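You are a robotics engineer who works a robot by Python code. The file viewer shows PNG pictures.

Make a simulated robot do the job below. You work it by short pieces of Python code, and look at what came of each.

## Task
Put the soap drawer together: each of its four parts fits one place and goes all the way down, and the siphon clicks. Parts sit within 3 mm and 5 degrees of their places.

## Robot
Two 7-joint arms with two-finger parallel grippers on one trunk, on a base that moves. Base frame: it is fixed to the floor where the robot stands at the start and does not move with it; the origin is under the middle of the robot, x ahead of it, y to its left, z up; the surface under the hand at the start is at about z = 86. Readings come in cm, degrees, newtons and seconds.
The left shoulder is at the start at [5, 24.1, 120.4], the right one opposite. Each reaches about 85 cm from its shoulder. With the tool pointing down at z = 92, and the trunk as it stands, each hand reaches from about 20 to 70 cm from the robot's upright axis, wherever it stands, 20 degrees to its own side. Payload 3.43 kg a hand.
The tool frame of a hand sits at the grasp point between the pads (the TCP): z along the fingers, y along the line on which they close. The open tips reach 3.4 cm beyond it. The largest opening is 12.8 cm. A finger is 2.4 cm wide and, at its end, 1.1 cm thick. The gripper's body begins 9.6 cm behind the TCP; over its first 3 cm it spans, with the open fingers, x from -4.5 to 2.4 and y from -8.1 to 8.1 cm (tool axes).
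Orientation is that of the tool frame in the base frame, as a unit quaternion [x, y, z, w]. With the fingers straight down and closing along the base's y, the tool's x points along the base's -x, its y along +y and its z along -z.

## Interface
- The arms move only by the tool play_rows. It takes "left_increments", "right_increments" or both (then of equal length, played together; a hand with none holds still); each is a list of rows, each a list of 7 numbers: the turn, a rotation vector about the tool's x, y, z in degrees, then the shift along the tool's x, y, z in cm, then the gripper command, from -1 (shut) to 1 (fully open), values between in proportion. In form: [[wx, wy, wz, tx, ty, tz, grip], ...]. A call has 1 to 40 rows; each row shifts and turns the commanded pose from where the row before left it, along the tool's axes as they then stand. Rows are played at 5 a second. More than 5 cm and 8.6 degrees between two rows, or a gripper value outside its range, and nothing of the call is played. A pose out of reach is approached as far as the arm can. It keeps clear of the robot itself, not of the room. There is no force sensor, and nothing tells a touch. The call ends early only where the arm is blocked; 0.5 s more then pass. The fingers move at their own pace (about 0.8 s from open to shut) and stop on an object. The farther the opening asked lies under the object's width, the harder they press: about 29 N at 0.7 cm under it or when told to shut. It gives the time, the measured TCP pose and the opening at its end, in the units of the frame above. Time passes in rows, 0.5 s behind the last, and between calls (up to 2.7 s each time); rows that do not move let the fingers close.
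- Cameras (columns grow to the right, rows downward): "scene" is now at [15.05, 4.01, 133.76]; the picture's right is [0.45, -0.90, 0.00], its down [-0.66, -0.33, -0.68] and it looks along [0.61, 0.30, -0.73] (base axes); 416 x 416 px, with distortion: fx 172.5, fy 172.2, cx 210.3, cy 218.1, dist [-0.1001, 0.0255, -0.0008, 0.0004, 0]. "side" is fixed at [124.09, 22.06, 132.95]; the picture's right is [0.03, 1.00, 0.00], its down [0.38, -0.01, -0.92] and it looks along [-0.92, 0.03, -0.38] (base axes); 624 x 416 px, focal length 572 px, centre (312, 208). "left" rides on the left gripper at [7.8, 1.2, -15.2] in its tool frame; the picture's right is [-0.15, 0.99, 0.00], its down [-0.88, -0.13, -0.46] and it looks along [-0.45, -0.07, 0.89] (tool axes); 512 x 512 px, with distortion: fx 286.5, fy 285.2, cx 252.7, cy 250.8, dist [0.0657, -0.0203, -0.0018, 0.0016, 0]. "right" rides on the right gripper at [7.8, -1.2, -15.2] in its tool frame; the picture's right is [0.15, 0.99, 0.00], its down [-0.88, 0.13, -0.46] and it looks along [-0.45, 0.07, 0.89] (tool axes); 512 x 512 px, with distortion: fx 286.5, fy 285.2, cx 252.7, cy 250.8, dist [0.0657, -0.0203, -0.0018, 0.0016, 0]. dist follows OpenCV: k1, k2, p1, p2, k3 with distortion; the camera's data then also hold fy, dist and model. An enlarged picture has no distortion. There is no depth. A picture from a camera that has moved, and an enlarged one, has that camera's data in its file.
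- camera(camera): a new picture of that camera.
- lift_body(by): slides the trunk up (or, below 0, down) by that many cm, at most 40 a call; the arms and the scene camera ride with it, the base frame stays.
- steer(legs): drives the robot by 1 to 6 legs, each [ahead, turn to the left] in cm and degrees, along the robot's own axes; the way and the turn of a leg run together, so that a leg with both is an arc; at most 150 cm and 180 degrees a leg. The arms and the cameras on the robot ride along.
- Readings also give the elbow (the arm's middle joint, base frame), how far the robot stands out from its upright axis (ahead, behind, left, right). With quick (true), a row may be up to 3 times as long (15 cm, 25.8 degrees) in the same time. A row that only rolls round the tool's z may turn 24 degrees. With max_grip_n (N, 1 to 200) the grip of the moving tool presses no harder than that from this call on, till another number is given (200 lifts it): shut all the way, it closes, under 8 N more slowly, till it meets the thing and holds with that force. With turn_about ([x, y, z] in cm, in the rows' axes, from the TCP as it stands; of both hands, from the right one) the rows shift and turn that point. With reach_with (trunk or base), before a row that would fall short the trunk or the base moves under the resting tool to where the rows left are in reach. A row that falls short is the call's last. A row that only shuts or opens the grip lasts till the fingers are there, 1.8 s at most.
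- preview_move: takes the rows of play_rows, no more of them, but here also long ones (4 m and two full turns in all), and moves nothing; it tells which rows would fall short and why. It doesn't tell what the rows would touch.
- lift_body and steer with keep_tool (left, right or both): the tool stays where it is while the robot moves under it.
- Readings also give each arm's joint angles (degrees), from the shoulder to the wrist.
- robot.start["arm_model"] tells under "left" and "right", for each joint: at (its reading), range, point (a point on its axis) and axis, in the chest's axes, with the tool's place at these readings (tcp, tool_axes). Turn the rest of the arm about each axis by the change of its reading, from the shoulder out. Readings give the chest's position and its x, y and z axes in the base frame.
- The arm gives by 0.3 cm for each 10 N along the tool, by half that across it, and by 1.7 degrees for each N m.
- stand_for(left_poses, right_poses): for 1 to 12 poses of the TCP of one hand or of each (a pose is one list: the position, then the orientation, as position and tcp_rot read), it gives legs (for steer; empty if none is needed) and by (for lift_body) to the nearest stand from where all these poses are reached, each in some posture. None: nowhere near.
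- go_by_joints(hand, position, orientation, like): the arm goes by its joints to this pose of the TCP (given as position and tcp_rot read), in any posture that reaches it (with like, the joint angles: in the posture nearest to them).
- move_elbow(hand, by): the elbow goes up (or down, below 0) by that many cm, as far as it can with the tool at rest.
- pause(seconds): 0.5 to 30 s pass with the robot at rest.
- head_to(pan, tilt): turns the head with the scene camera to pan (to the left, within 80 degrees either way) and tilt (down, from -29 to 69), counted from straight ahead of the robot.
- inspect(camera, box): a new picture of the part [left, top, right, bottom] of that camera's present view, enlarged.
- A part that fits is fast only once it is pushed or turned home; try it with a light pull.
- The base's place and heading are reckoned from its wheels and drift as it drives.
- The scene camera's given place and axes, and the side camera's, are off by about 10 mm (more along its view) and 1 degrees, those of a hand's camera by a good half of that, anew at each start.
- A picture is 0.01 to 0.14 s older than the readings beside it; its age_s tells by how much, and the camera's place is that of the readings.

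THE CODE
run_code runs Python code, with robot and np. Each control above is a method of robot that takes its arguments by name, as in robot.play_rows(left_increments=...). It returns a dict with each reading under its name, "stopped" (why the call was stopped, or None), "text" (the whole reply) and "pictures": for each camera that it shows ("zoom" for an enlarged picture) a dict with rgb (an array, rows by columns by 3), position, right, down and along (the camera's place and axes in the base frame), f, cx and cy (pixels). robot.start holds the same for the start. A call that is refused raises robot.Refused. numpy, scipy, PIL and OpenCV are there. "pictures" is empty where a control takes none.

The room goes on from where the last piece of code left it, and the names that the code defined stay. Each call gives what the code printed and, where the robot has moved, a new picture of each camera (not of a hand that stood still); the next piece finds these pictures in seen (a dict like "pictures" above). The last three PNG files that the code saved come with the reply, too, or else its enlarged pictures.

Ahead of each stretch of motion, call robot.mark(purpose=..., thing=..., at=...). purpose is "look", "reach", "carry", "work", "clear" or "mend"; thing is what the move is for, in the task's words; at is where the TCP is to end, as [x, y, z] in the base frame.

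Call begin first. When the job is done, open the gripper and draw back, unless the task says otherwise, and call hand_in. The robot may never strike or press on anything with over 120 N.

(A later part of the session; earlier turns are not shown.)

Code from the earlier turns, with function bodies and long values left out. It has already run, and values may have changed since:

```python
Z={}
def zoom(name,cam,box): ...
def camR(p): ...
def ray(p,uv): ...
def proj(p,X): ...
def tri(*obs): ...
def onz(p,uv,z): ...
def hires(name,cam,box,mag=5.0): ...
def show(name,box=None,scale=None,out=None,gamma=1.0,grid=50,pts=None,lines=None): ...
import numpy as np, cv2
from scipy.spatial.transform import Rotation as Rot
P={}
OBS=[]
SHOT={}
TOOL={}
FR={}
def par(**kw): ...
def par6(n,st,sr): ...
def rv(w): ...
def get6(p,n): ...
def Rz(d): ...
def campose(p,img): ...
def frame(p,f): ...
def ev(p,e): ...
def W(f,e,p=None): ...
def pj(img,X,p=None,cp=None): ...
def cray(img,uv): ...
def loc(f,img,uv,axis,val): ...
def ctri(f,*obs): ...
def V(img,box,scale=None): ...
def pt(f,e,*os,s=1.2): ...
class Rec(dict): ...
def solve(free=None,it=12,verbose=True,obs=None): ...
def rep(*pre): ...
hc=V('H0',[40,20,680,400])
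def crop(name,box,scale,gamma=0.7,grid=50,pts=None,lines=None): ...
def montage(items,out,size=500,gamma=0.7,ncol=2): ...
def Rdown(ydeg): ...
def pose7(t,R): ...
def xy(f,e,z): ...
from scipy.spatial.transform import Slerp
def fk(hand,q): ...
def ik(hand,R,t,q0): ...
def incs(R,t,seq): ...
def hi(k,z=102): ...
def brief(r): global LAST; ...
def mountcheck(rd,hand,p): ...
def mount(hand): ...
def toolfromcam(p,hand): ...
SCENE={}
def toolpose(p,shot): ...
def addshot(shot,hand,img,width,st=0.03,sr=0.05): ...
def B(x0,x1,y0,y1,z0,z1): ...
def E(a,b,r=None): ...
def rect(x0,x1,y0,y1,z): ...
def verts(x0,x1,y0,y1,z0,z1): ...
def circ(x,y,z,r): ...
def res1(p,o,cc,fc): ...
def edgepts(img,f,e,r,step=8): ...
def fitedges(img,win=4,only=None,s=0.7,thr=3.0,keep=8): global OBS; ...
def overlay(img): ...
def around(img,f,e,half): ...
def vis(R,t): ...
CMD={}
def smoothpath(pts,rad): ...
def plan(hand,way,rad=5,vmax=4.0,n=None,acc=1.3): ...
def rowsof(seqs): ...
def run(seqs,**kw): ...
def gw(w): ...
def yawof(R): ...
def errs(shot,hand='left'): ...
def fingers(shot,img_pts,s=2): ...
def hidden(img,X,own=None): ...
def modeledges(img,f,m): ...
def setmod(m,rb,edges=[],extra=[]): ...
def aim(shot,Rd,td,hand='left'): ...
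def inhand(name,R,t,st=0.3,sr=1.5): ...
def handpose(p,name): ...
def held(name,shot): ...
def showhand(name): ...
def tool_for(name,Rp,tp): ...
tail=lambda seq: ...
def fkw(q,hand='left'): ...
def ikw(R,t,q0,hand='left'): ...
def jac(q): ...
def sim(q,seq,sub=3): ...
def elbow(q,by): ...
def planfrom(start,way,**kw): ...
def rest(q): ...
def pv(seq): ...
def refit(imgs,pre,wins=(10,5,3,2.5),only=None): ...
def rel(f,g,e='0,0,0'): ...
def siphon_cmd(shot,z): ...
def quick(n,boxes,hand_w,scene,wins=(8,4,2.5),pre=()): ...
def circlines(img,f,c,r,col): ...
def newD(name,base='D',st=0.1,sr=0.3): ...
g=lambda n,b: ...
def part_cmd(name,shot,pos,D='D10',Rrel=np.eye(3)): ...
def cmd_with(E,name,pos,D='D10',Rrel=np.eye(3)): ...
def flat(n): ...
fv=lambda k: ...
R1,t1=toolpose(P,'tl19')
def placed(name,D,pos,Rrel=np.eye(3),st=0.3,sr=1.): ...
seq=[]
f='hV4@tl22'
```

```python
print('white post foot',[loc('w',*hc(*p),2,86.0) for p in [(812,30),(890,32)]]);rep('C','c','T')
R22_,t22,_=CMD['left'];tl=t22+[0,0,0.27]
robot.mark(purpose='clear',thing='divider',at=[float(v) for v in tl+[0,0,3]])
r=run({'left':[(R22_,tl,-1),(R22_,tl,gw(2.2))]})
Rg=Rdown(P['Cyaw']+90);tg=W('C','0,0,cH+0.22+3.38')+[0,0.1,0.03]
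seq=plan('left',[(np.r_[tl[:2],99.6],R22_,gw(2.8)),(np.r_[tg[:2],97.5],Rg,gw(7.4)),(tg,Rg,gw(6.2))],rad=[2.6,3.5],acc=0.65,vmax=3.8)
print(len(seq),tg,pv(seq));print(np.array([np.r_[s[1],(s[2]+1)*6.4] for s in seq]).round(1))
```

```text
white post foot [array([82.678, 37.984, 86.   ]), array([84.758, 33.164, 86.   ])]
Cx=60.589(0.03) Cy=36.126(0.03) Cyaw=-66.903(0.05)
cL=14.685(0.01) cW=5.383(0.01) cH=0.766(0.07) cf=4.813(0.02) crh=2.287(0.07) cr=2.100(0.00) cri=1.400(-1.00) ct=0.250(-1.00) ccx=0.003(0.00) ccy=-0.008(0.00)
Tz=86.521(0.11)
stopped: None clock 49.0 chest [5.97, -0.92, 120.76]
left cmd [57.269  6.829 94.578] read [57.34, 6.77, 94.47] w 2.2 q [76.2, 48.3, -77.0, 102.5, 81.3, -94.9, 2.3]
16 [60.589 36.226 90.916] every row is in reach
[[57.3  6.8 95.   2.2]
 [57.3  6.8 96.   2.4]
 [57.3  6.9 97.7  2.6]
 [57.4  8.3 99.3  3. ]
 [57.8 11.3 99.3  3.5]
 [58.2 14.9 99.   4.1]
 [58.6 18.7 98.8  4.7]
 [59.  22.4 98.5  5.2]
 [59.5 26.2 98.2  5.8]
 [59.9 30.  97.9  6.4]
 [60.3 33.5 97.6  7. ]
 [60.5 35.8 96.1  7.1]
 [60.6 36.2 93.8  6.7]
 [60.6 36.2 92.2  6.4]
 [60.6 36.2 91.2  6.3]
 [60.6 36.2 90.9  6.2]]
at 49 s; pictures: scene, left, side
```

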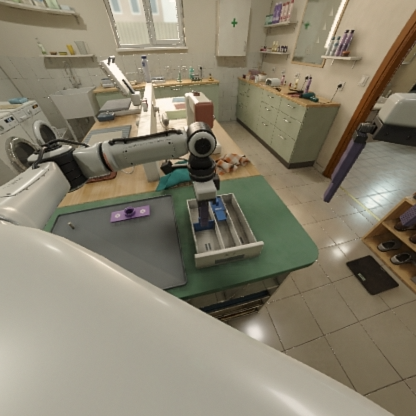

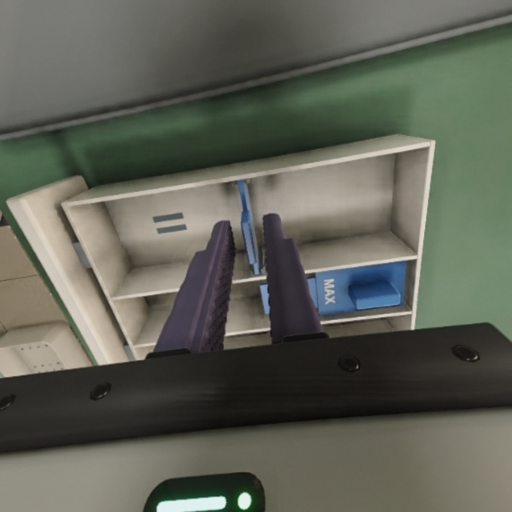

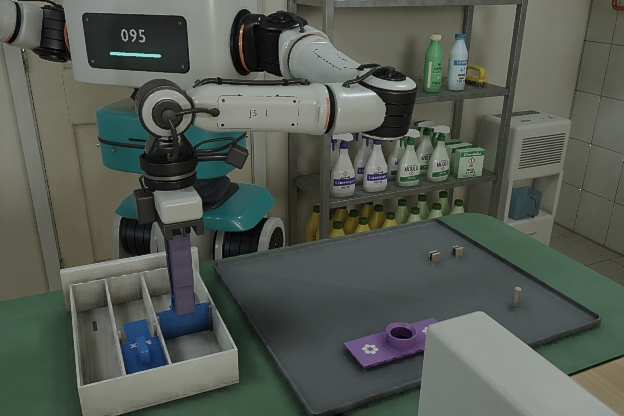

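```python
robot.mark(purpose='reach',thing='cover',at=[float(v) for v in tg])
r=run({'left':seq})
quick(23,{'left':[170,90,330,345],'side':[335,285,440,380]},6.2,[('C','C')],wins=(12,6,3,2.5))
R1,t1=toolpose(P,'tl23');print('cover top in tool',(W('C','0,0,cH')-t1)@R1,Rot.from_matrix(R1.T@Rg).as_rotvec(degrees=True))
v2=montage([('L23',None,overlay('L23')),('S23',None,overlay('S23'))],'b',size=850,gamma=0.7)
```

```text
stopped: None clock 52.5 chest [5.97, -0.92, 120.77]
left cmd [60.589 36.226 90.916] read [60.64, 36.21, 90.73] w 6.25 q [64.0, 82.7, -72.6, 91.0, 86.7, -81.8, -40.4]
L23 12 (1522, 960, 3) 1721
S23 4 (568, 633, 3) 3413
Traceback (most recent call last):
  File "code74", line 4, in <module>
    quick(23,{'left':[170,90,330,345],'side':[335,285,440,380]},6.2,[('C','C')],wins=(12,6,3,2.5))
    ~~~~~^^^^^^^^^^^^^^^^^^^^^^^^^^^^^^^^^^^^^^^^^^^^^^^^^^^^^^^^^^^^^^^^^^^^^^^^^^^^^^^^^^^^^^^^^
  File "code45", line 18, in quick
    refit(imgs,(f'tl{n}_',f'tr{n}_',f'th{n}_')+tuple(pre),wins=wins);errs(f'tl{n}')
    ~~~~~^^^^^^^^^^^^^^^^^^^^^^^^^^^^^^^^^^^^^^^^^^^^^^^^^^^^^^^^^^^
  File "code42", line 8, in refit
    n=[fitedges(i,win=w if i[0]=='L' else min(w,5),only=only) for i in imgs];solve(free=lambda k:k.startswith(pre),obs=[o for o in OBS if o['img'] in imgs],verbose=False)
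                                                                             ~~~~~^^^^^^^^^^^^^^^^^^^^^^^^^^^^^^^^^^^^^^^^^^^^^^^^^^^^^^^^^^^^^^^^^^^^^^^^^^^^^^^^^^^^^^^^
ValueError: need at least one array to concatenate
at 53 s; pictures: scene, left, side, 730_zoom.png, 731_zoom.png, 732_zoom.png
```

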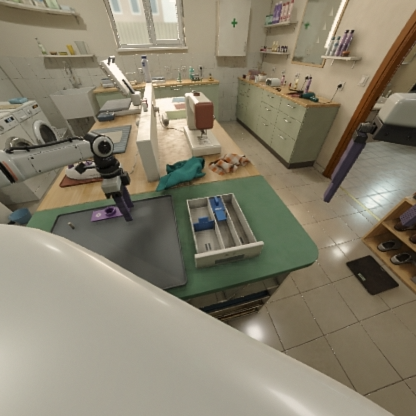

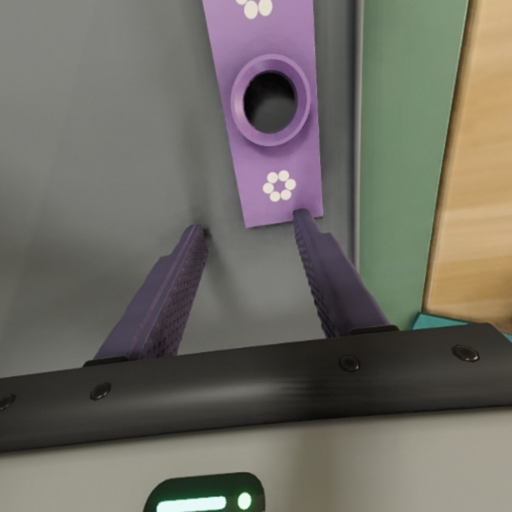

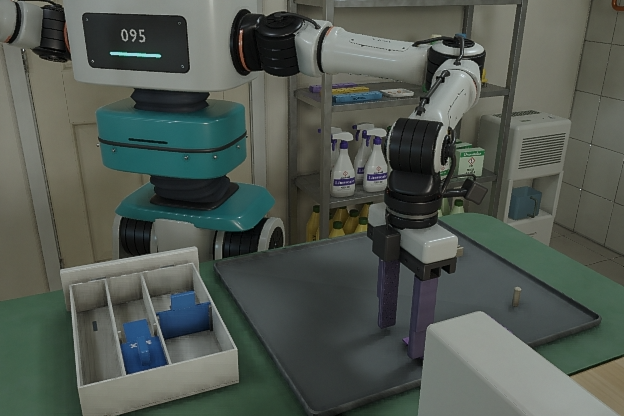

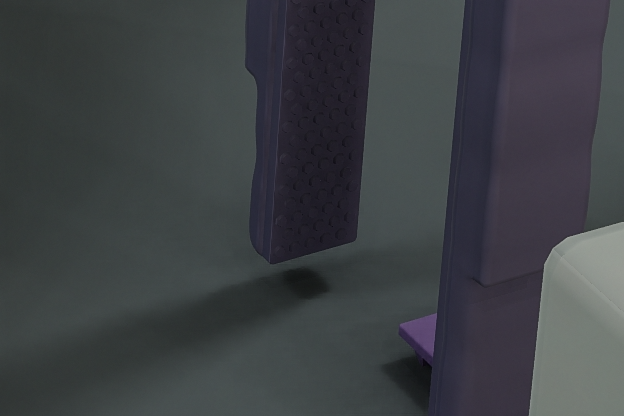

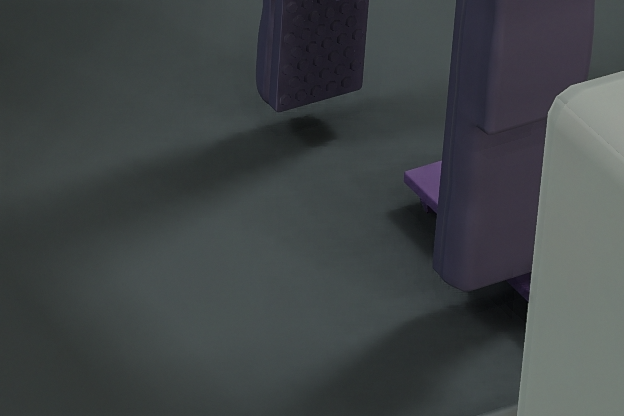

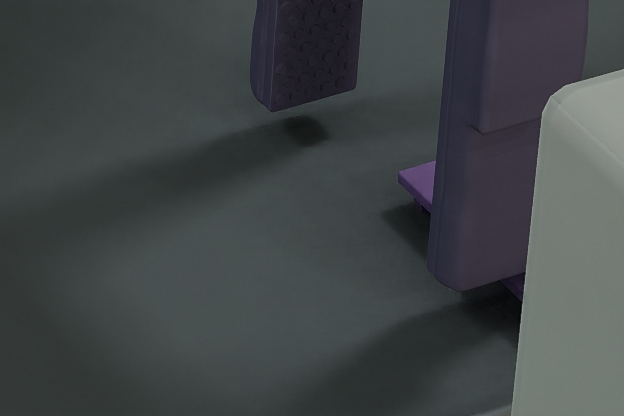

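```python
hires('L23','left',[170,0,370,250],mag=6);hires('H23','scene',[80,185,275,275],mag=6);hires('S23d','side',[55,245,240,410],mag=6)
par6('th23',0.04,0.04);TOOL['th23']=(np.eye(3),np.array(Z['H23']['position']));SHOT['H23']='th23'
OBS[:]=[o for o in OBS if o['img'] not in('L23','S23')];par6('tl23',0.06,0.05)
v1=montage([('L23',None)],'a',size=1100,gamma=0.8)
v2=montage([('H23',None),('S23d',None)],'b',size=900,gamma=0.7)
print(LAST['text'])
```

```text
L23 12 (1472, 1207, 3) 1736
H23 8 (567, 1182, 3) 992
S23d 6 (981, 1105, 3) 3396
clock: 52.5
left_position: [60.64, 36.21, 90.73]
left_tcp_rot: [0.551, 0.834, -0.001, -0.002]
left_gripper_width: 6.25
left_joint angles: [64.0, 82.7, -72.6, 91.0, 86.7, -81.8, -40.4]
left_elbow: [33.13, 47.41, 118.94]
right_position: [46.57, -27.02, 115.22]
right_tcp_rot: [0.16, 0.987, 0.0, 0.0]
right_gripper_width: 12.79
right_joint angles: [111.2, 27.5, -87.1, 87.0, -71.5, 103.3, -117.8]
right_elbow: [24.33, -45.68, 131.15]
left joints allow a turn about the tool's z of: [130.0, -210.0]
trunk travel left (down, up): [-37.9, 2.2]
robot x, y, heading: [5.83, -1.01, -18.5]
stands out: [51.3, 28.0, 61.3, 42.9]
chest position: [5.97, -0.92, 120.77]
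chest axes: [[0.9486, -0.3165, -0.0001], [0.3165, 0.9486, 0.0], [0.0001, 0.0, 1.0]]
head pan, tilt: [26.5, 47.1]
at 53 s; pictures: a.png, b.png
```

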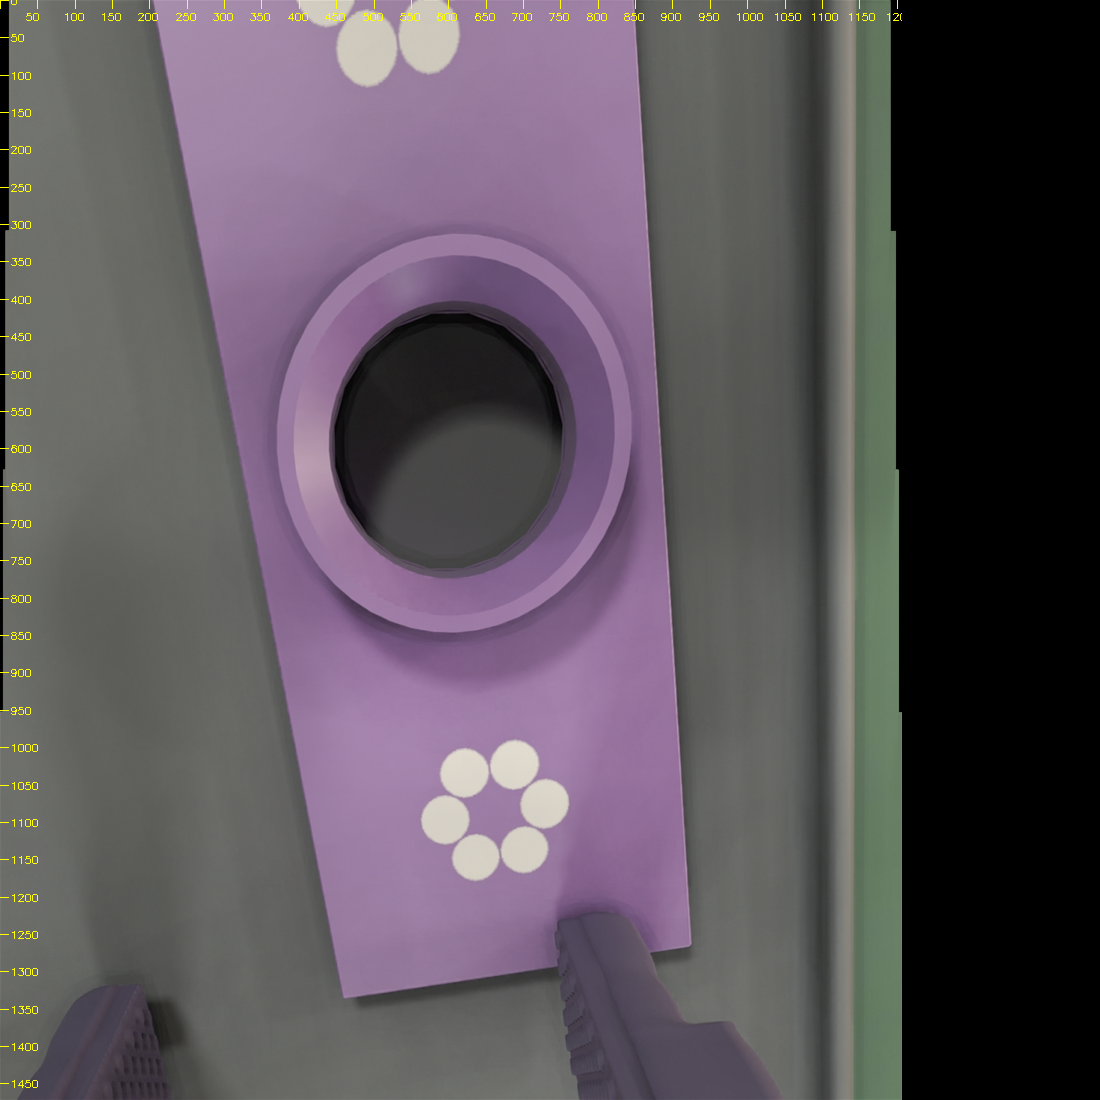

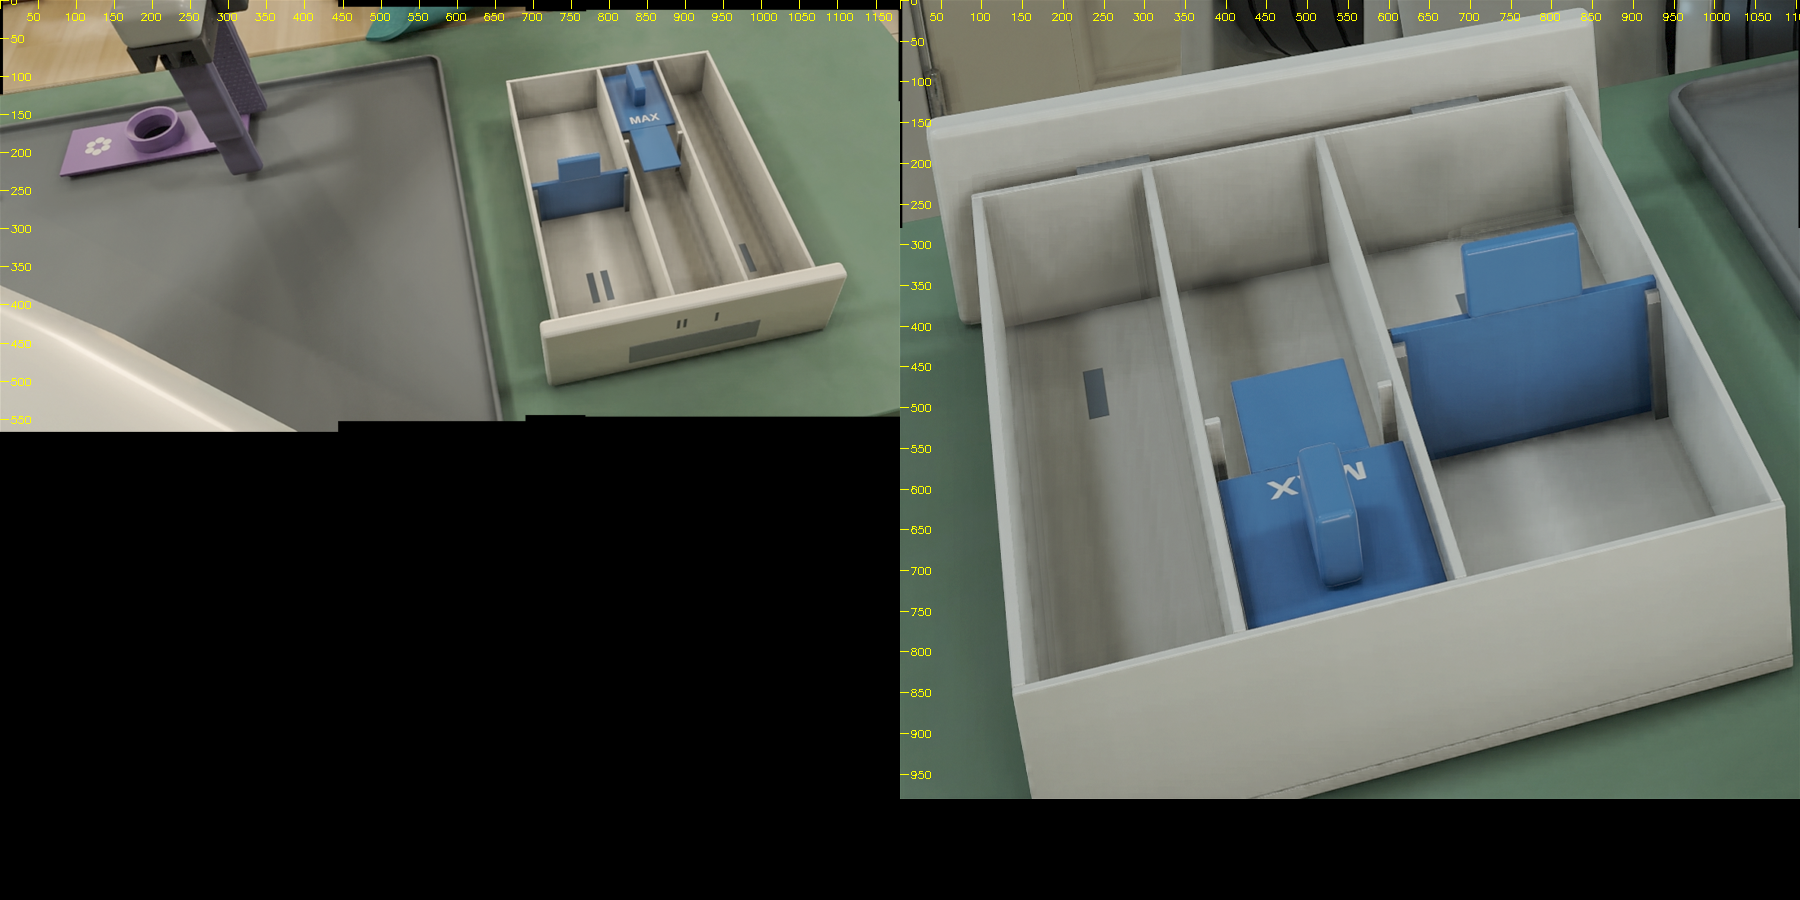

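```python
c0=loc('w',*v1(454,432),2,P['Tz']+P['crh']);e1=loc('w',*v1(343,998),2,P['Tz']+P['cH']);e2=loc('w',*v1(691,945),2,P['Tz']+P['cH'])
d=(e1+e2)/2-c0;print(c0,np.degrees(np.arctan2(d[1],d[0])),np.linalg.norm(e1-e2))
par(Kx=float(c0[0]),Ky=float(c0[1]),Kyaw=float(np.degrees(np.arctan2(d[1],d[0]))))
FR['K']=lambda p:(Rz(p['Kyaw']),np.array([p['Kx'],p['Ky'],p['Tz']]))
pt('K','cL/2,-cW/2,cH',v1(343,998),s=2);pt('K','cL/2,cW/2,cH',v1(691,945),s=2);pt('K','cf,0,cH',v1(495,811),s=2)
newD('D23','D22');flat('D23');placed('S23f','D23',[20.485,-1.5,0.645]);placed('N23','D23',[-1.29,0.02,0.1]);placed('V23','D23',[11.98,4.96,0.42])
dr=[('D23','D'),('S23f','S'),('N23','N'),('V23','V')]
SCENE['L23']=[('K','C'),('tl23','hand')];SCENE['H23']=[('K','C'),('tl23','hand')]+dr;SCENE['S23d']=dr
solve(free=lambda k:k.startswith('K'),obs=[o for o in OBS if o['img']=='L23'],verbose=False)
refit(['L23','H23','S23d'],('K','tl23_','th23_','D23_','S23f_','N23_','V23_'),wins=(6,4,3,2.5));rep('K','D23','S23f','N23','V23');errs('tl23')
R1,t1=toolpose(P,'tl23');print('cover top in tool',(W('K','0,0,cH')-t1)@R1)
Rg=Rdown(P['Kyaw']+90);t,R=aim('tl23',Rg,W('K','0,0,cH+0.25+3.38'));R0,t0,_=CMD['left']
seq=plan('left',[(t0+[0,0,2.6],R0,gw(7.0)),(t+[0,0,2.6],R,gw(7.0)),(t,R,gw(6.4))],rad=1.8,acc=0.5,vmax=2.2)
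print(len(seq),pv(seq));print(np.array([np.r_[s[1],(s[2]+1)*6.4] for s in seq]).round(1))
v1=montage([('L23',None,overlay('L23')),('H23',[0,50,400,300],overlay('H23'))],'a',size=800,gamma=0.8)
```

```text
[59.838 44.282 88.808] -66.85864370149558 5.371504877425259
[4, 37, 34]
Kx=59.805(0.03) Ky=44.125(0.03) Kyaw=-66.691(0.06)
D23_tx=0.010(0.01) D23_rx=0.006(0.02) D23_ty=-0.000(0.00) D23_ry=-0.010(0.01) D23_tz=0.003(0.00) D23_rz=-0.006(0.01)
S23f_tx=0.002(0.02) S23f_rx=-0.358(0.26) S23f_ty=-0.021(0.02) S23f_ry=0.039(0.10) S23f_tz=0.021(0.01) S23f_rz=0.137(0.07)
N23_tx=-0.082(0.05) N23_rx=0.041(0.08) N23_ty=0.022(0.01) N23_ry=0.203(0.48) N23_tz=-0.028(0.01) N23_rz=-0.102(0.12)
V23_tx=-0.092(0.05) V23_rx=1.117(0.24) V23_ty=0.153(0.02) V23_ry=-0.036(0.47) V23_tz=-0.058(0.01) V23_rz=-1.740(0.36)
tl23 given-cmd [ 0.062 -0.147 -0.132] fit-cmd [-0.005 -0.176 -0.088] rot [-0.01   0.221 -0.013]
cover top in tool [7.729 2.462 3.544]
10 every row is in reach
[[60.6 36.2 91.2  6.3]
 [60.6 36.2 92.   6.5]
 [60.5 36.7 93.1  6.9]
 [60.4 38.3 93.5  7. ]
 [60.2 40.4 93.6  7. ]
 [60.  42.4 93.6  7. ]
 [59.8 43.9 93.1  6.9]
 [59.8 44.3 92.   6.6]
 [59.8 44.3 91.2  6.5]
 [59.8 44.3 91.   6.4]]
at 53 s; pictures: scene, side, a.png
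```

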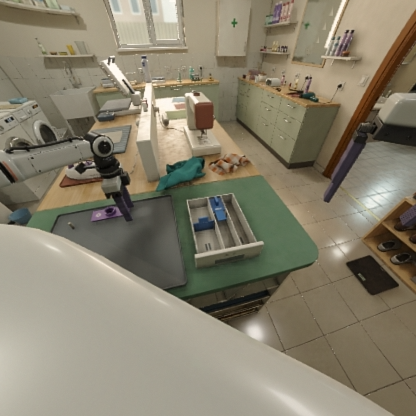

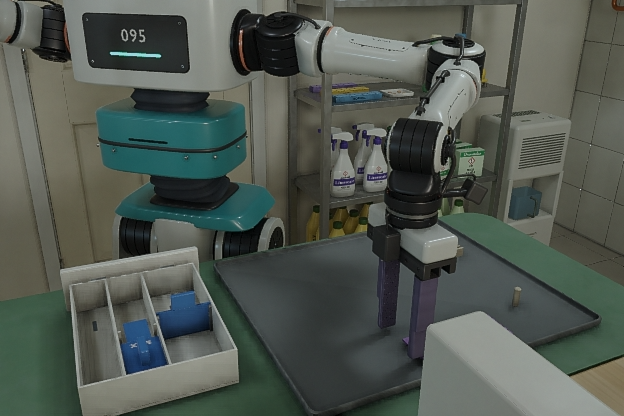

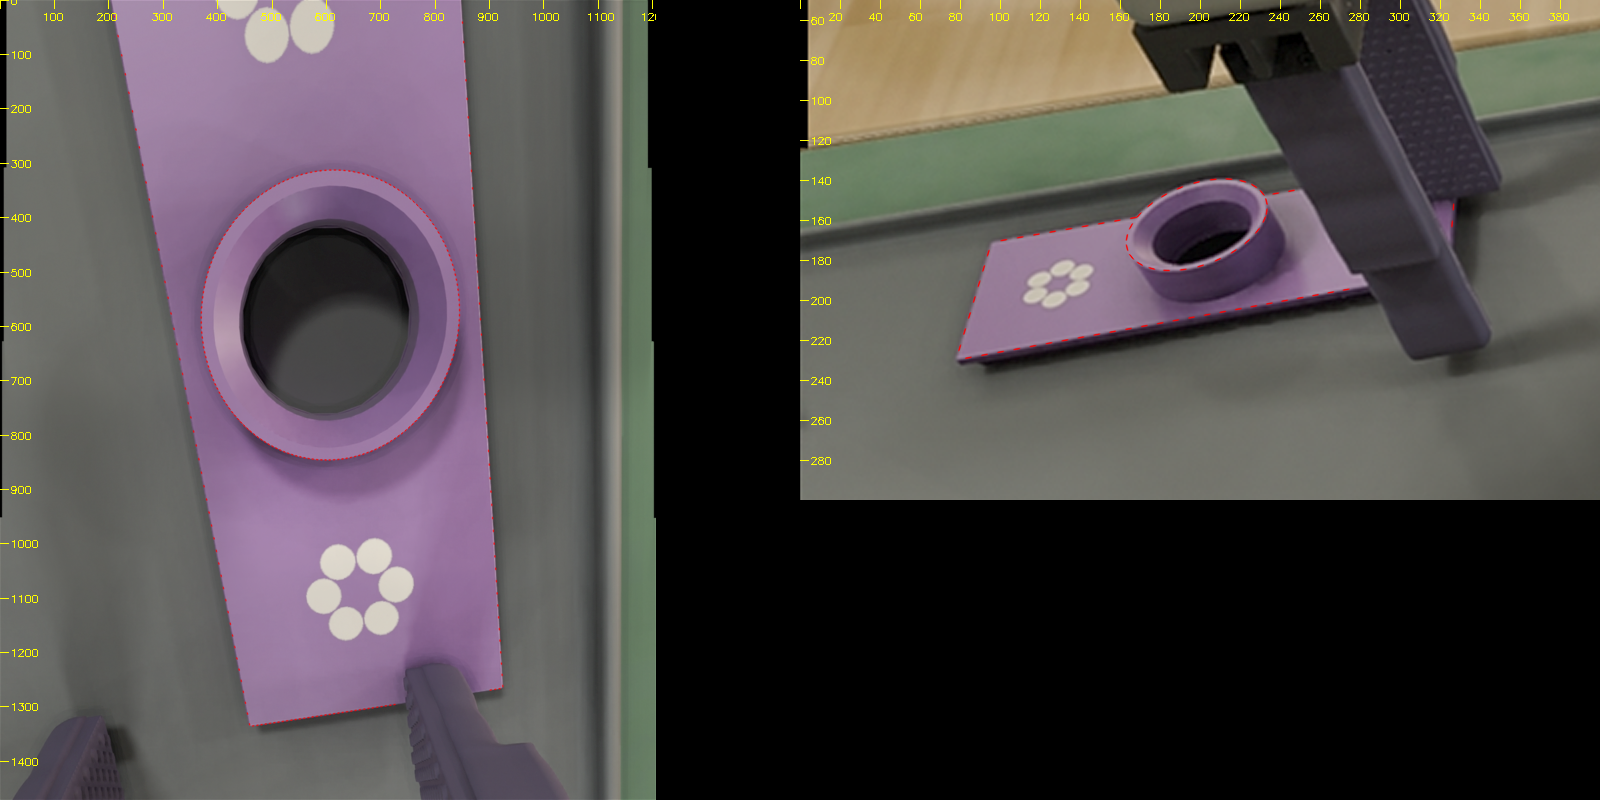

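```python
robot.mark(purpose='mend',thing='cover',at=[float(v) for v in t])
r=run({'left':seq})
quick(24,{'left':[170,90,330,345],'scene':[80,185,160,240]},6.4,[('K','C')],wins=(12,6,3,2.5))
R1,t1=toolpose(P,'tl24');print('cover top in tool',(W('K','0,0,cH')-t1)@R1,Rot.from_matrix(R1.T@Rg).as_rotvec(degrees=True))
v2=montage([('L24',None,overlay('L24')),('H24',None,overlay('H24'))],'b',size=850,gamma=0.7)
```

```text
stopped: None clock 54.9 chest [5.96, -0.92, 120.77]
left cmd [59.81  44.302 91.004] read [59.71, 44.21, 90.92] w 6.44 q [61.3, 88.8, -72.2, 83.5, 90.7, -78.7, -53.9]
L24 12 (1522, 960, 3) 1721
H24 2 (416, 478, 3) 942
[5, 5]
tl24 given-cmd [ 0.11  -0.094  0.181] fit-cmd [ 0.056 -0.18  -0.061] rot [-0.227 -0.13  -0.219]
L24 rms px 0.32; H24 rms px 0.36; 
cover top in tool [ 0.049 -0.069  3.656] [ 0.237  0.338 -0.206]
at 55 s; pictures: scene, left, side, b.png
```

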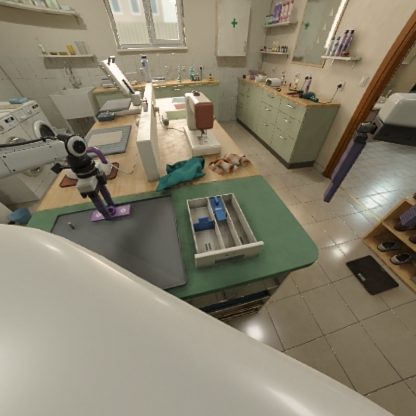

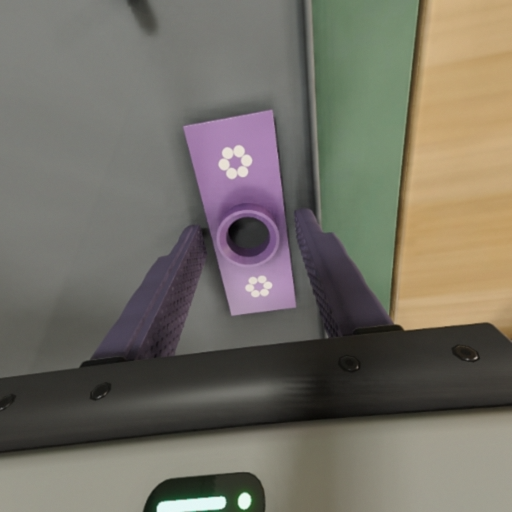

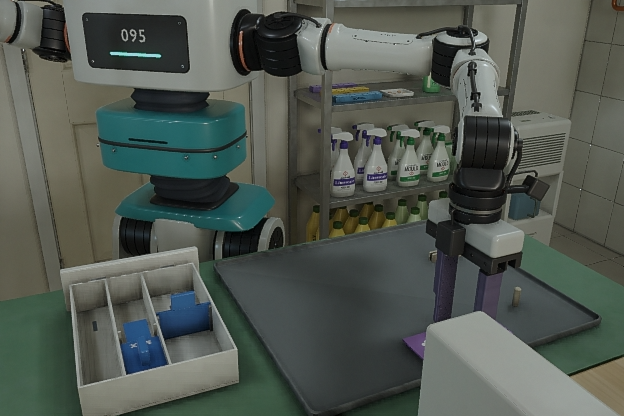

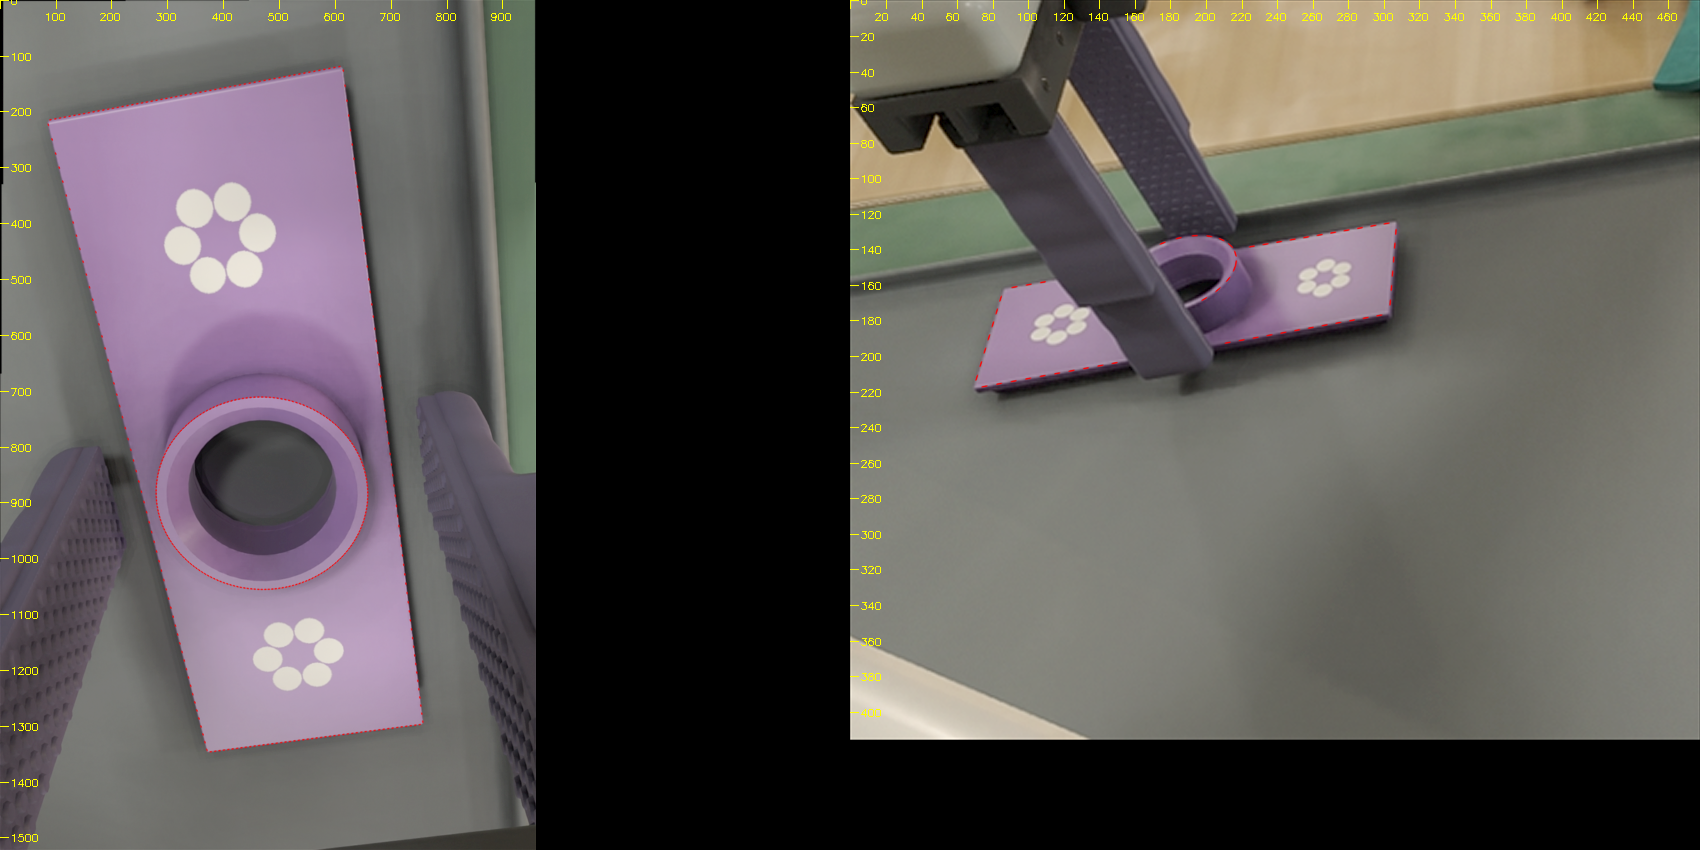

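```python
R0,t0,_=CMD['left']
robot.mark(purpose='reach',thing='cover',at=[float(v) for v in t0])
r=run({'left':[(R0,t0,-1.)]})
R1,t1=toolpose(P,'tl24');Rs,ts=frame(P,'K');inhand('hC',R1.T@Rs,R1.T@(ts-t1))
quick(25,{'left':[170,90,330,345],'scene':[80,185,160,240]},r['left_gripper_width'],[('hC','C')],pre=('hC_',),wins=(12,6,3,2.5));showhand('hC')
v2=montage([('L25',None,overlay('L25')),('H25',None,overlay('H25'))],'b',size=800,gamma=0.7)
Rh,th=tool_for('hC',frame(P,'D23')[0],W('D23','7.5,-1.5,5.8'));th=th+[0.03,0.12,0]
seq=plan('left',[(np.r_[t0[:2],98.5],R0,-1),(np.array([57.5,20,99.8]),Slerp([0,1],Rot.from_matrix([R0,Rh]))(0.65).as_matrix(),-1),(np.r_[th[:2],99.8],Rh,-1),(th,Rh,-1)],rad=[4,8,1.5],acc=0.55,vmax=3.8)
Cx=np.array(LAST['chest axes']).T;Cp=np.array(LAST['chest position'])
print(len(seq),th,pv(seq+[(Rh,th-[0,0,2],0)]));o=sim(LAST['left_joint angles'],seq);print(np.c_[[np.r_[s[1],yawof(s[0])] for s in seq],o].round(1))
```

```text
stopped: None clock 56.2 chest [5.97, -0.92, 120.77]
left cmd [59.81  44.302 91.004] read [59.67, 44.2, 90.91] w 3.96 q [61.3, 88.9, -72.2, 83.7, 90.7, -78.6, -53.9]
L25 12 (1522, 960, 3) 1721
H25 2 (416, 478, 3) 942
[5, 5]
tl25 given-cmd [ 0.065 -0.103  0.181] fit-cmd [ 0.045 -0.149  0.09 ] rot [-0.203 -0.125 -0.191]
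L25 rms px 0.3; H25 rms px 0.24; 
hC origin in tool [ 0.049 -0.012  4.406] axes [[-1.0, 0.0018, 0.0069], [0.0018, 1.0, 0.0051], [-0.0069, 0.0051, -1.0]]
22 [55.453 -0.759 96.294] every row is in reach
[[  59.8   44.3   91.3   23.3   61.7   89.   -71.8   83.6   90.6  -79.7  -53.7    0. ]
 [  59.8   44.3   92.2   23.3   62.5   89.3  -71.1   83.9   90.5  -81.2  -53.7    0. ]
 [  59.8   44.3   93.6   23.3   63.7   89.6  -69.9   84.3   90.4  -83.6  -53.6    0. ]
 [  59.8   44.2   95.6   23.5   65.4   89.9  -68.2   84.7   90.2  -87.   -53.2    0. ]
 [  59.7   43.1   97.8   26.2   67.4   89.8  -66.2   86.8   89.8  -91.   -48.4    0. ]
 [  59.4   40.5   98.7   32.2   68.4   89.   -65.3   90.8   89.5  -92.9  -37.6    0. ]
 [  59.2   37.5   98.9   39.4   68.8   87.5  -64.9   95.    89.2  -93.8  -24.9    0. ]
 [  58.9   34.3   99.    46.8   69.3   85.3  -64.6   98.8   88.9  -94.8  -11.7    0. ]
 [  58.6   31.1   99.2   54.3   69.9   82.5  -64.2  101.9   88.4  -96.1    1.5    0. ]
 [  58.3   27.9   99.4   61.8   70.6   79.2  -64.   104.5   87.9  -97.5   14.5    0. ]
 [  57.9   24.6   99.5   69.2   71.4   75.2  -64.   106.4   87.4  -99.    27.7    0. ]
 [  57.6   21.    99.7   76.7   72.4   70.2  -64.2  107.8   86.7 -100.5   41.     0. ]
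 [  57.2   17.2   99.8   83.7   73.3   64.6  -64.6  108.3   86.  -102.    53.8    0. ]
 [  56.9   13.4   99.8   90.    74.2   58.6  -65.3  108.    85.1 -103.2   65.4    0. ]
 [  56.5    9.7   99.8   95.6   75.1   52.4  -66.1  106.7   84.2 -104.2   75.7    0. ]
 [  56.1    6.1   99.8  100.8   76.    46.4  -67.   104.8   83.3 -104.9   84.8    0. ]
 [  55.8    3.1   99.8  105.3   76.7   41.2  -67.7  102.5   82.5 -105.4   92.     0. ]
 [  55.6    0.7   99.8  108.9   77.2   36.9  -68.3  100.2   81.8 -105.6   97.5    0. ]
 [  55.5   -0.7   98.8  110.9   76.5   34.7  -69.2   98.9   80.4 -104.7  100.3    0. ]
 [  55.5   -0.8   97.4  111.    75.2   34.8  -70.    98.9   79.2 -103.3  100.2    0. ]
 [  55.5   -0.8   96.6  111.    74.4   34.9  -70.5   98.9   78.4 -102.4  100.     0. ]
 [  55.5   -0.8   96.3  111.    74.1   34.9  -70.6   98.9   78.2 -102.1  100.     0. ]]
at 56 s; pictures: scene, left, side, b.png
```

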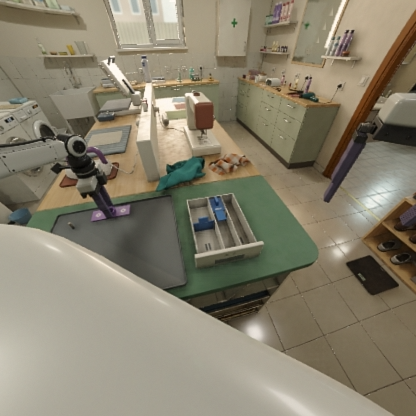

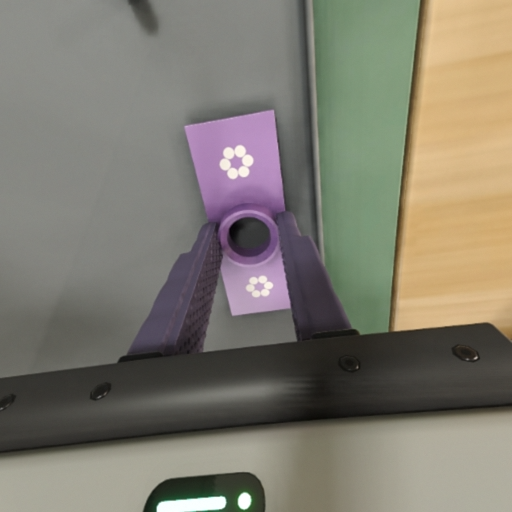

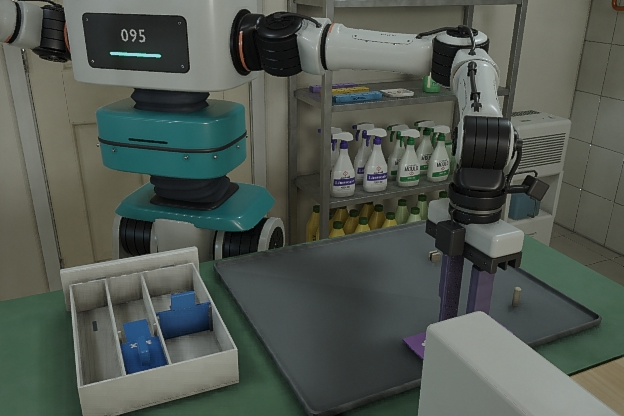

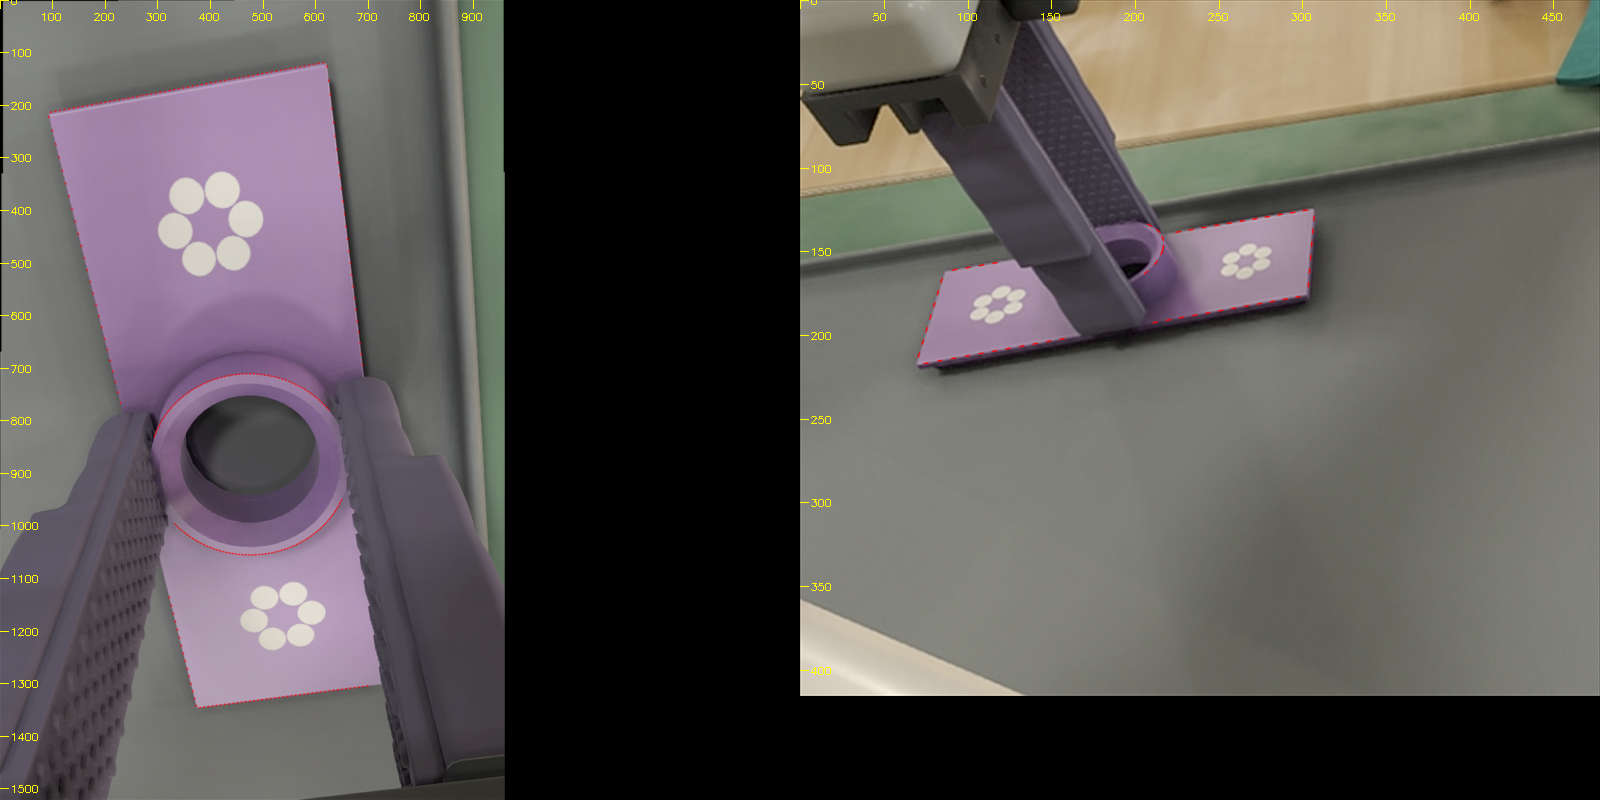

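```python
Rh,th=tool_for('hC',frame(P,'D23')[0],W('D23','7.5,-1.5,7.4'));th=th+[0.03,0.12,0]
seq=plan('left',[(np.r_[t0[:2],99.0],R0,-1),(np.array([57.5,20,100.5]),Slerp([0,1],Rot.from_matrix([R0,Rh]))(0.65).as_matrix(),-1),(np.r_[th[:2],100.5],Rh,-1),(th,Rh,-1)],rad=[4,8,1.8],acc=0.6,vmax=3.8)
a_=pv(seq+[(Rh,th-[0,0,3.5],0)]);print(len(seq),a_)
if a_=='every row is in reach':
    robot.mark(purpose='carry',thing='cover',at=[float(v) for v in th])
    r=run({'left':seq})
    newD('D26','D23');flat('D26');inhand('hC2',*handpose(P,'hC'),st=0.15,sr=1.0);placed('V26','D26',[11.98,4.96,0.42]);placed('N26','D26',[-1.29,0.02,0.1]);placed('S26f','D26',[20.485,-1.5,0.645])
    quick(26,{'left':[100,70,410,345],'side':[55,240,240,400],'scene':[183,188,275,275],'right':[385,90,512,280]},3.96,[('D26','D'),('V26','V'),('N26','N'),('S26f','S'),('hC2','C')],pre=('D26_','hC2_','V26_','N26_','S26f_'),wins=(10,6,3,2.5))
    rep('D26','hC2','V26','N26','S26f');f='hC2@tl26';print('cover in drawer',*rel(f,'D26'))
    v2=montage([('L26',None,overlay('L26')),('S26',around('S26',f,'0,0,0',270)),('H26',None,overlay('H26')),('R26',None,overlay('R26'))],'b',size=850,gamma=0.6)
```

```text
22 every row is in reach
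stopped: None clock 60.9 chest [6.0, -0.94, 120.58]
left cmd [55.453 -0.758 97.894] read [55.34, -0.9, 97.88] w 3.96 q [79.8, 35.4, -74.9, 98.6, 83.0, -100.4, 100.7]
L26 20 (1645, 1853, 3) 1730
S26 6 (960, 1116, 3) 3429
H26 4 (523, 552, 3) 1008
R26 6 (1136, 758, 3) 1756
[41, 40, 33, 20]
tl26 given-cmd [-0.028 -0.224  0.008] fit-cmd [-0.049 -0.213  0.005] rot [-0.159  0.217 -0.236]
L26 rms px 0.52; S26 rms px 0.48; H26 rms px 0.3; R26 rms px 0.4; 
D26_tx=-0.005(0.01) D26_rx=0.019(0.02) D26_ty=-0.001(0.00) D26_ry=-0.009(0.01) D26_tz=-0.002(0.00) D26_rz=0.015(0.01)
hC2_tx=0.010(0.00) hC2_rx=-0.187(0.08) hC2_ty=-0.008(0.00) hC2_ry=-0.047(0.04) hC2_tz=-0.010(0.00) hC2_rz=-0.022(0.03)
V26_tx=0.101(0.03) V26_rx=0.247(0.16) V26_ty=0.076(0.02) V26_ry=-1.076(0.30) V26_tz=-0.006(0.01) V26_rz=-0.413(0.22)
N26_tx=0.019(0.00) N26_rx=0.014(0.05) N26_ty=0.020(0.00) N26_ry=-0.070(0.05) N26_tz=0.013(0.01) N26_rz=-0.003(0.02)
S26f_tx=0.036(0.01) S26f_rx=0.200(0.18) S26f_ty=0.020(0.01) S26f_ry=-0.065(0.08) S26f_tz=0.040(0.01) S26f_rz=0.214(0.08)
cover in drawer [ 7.445 -1.589  7.398] [-0.277  0.222 -0.272]
at 61 s; pictures: scene, left, side, b.png
```

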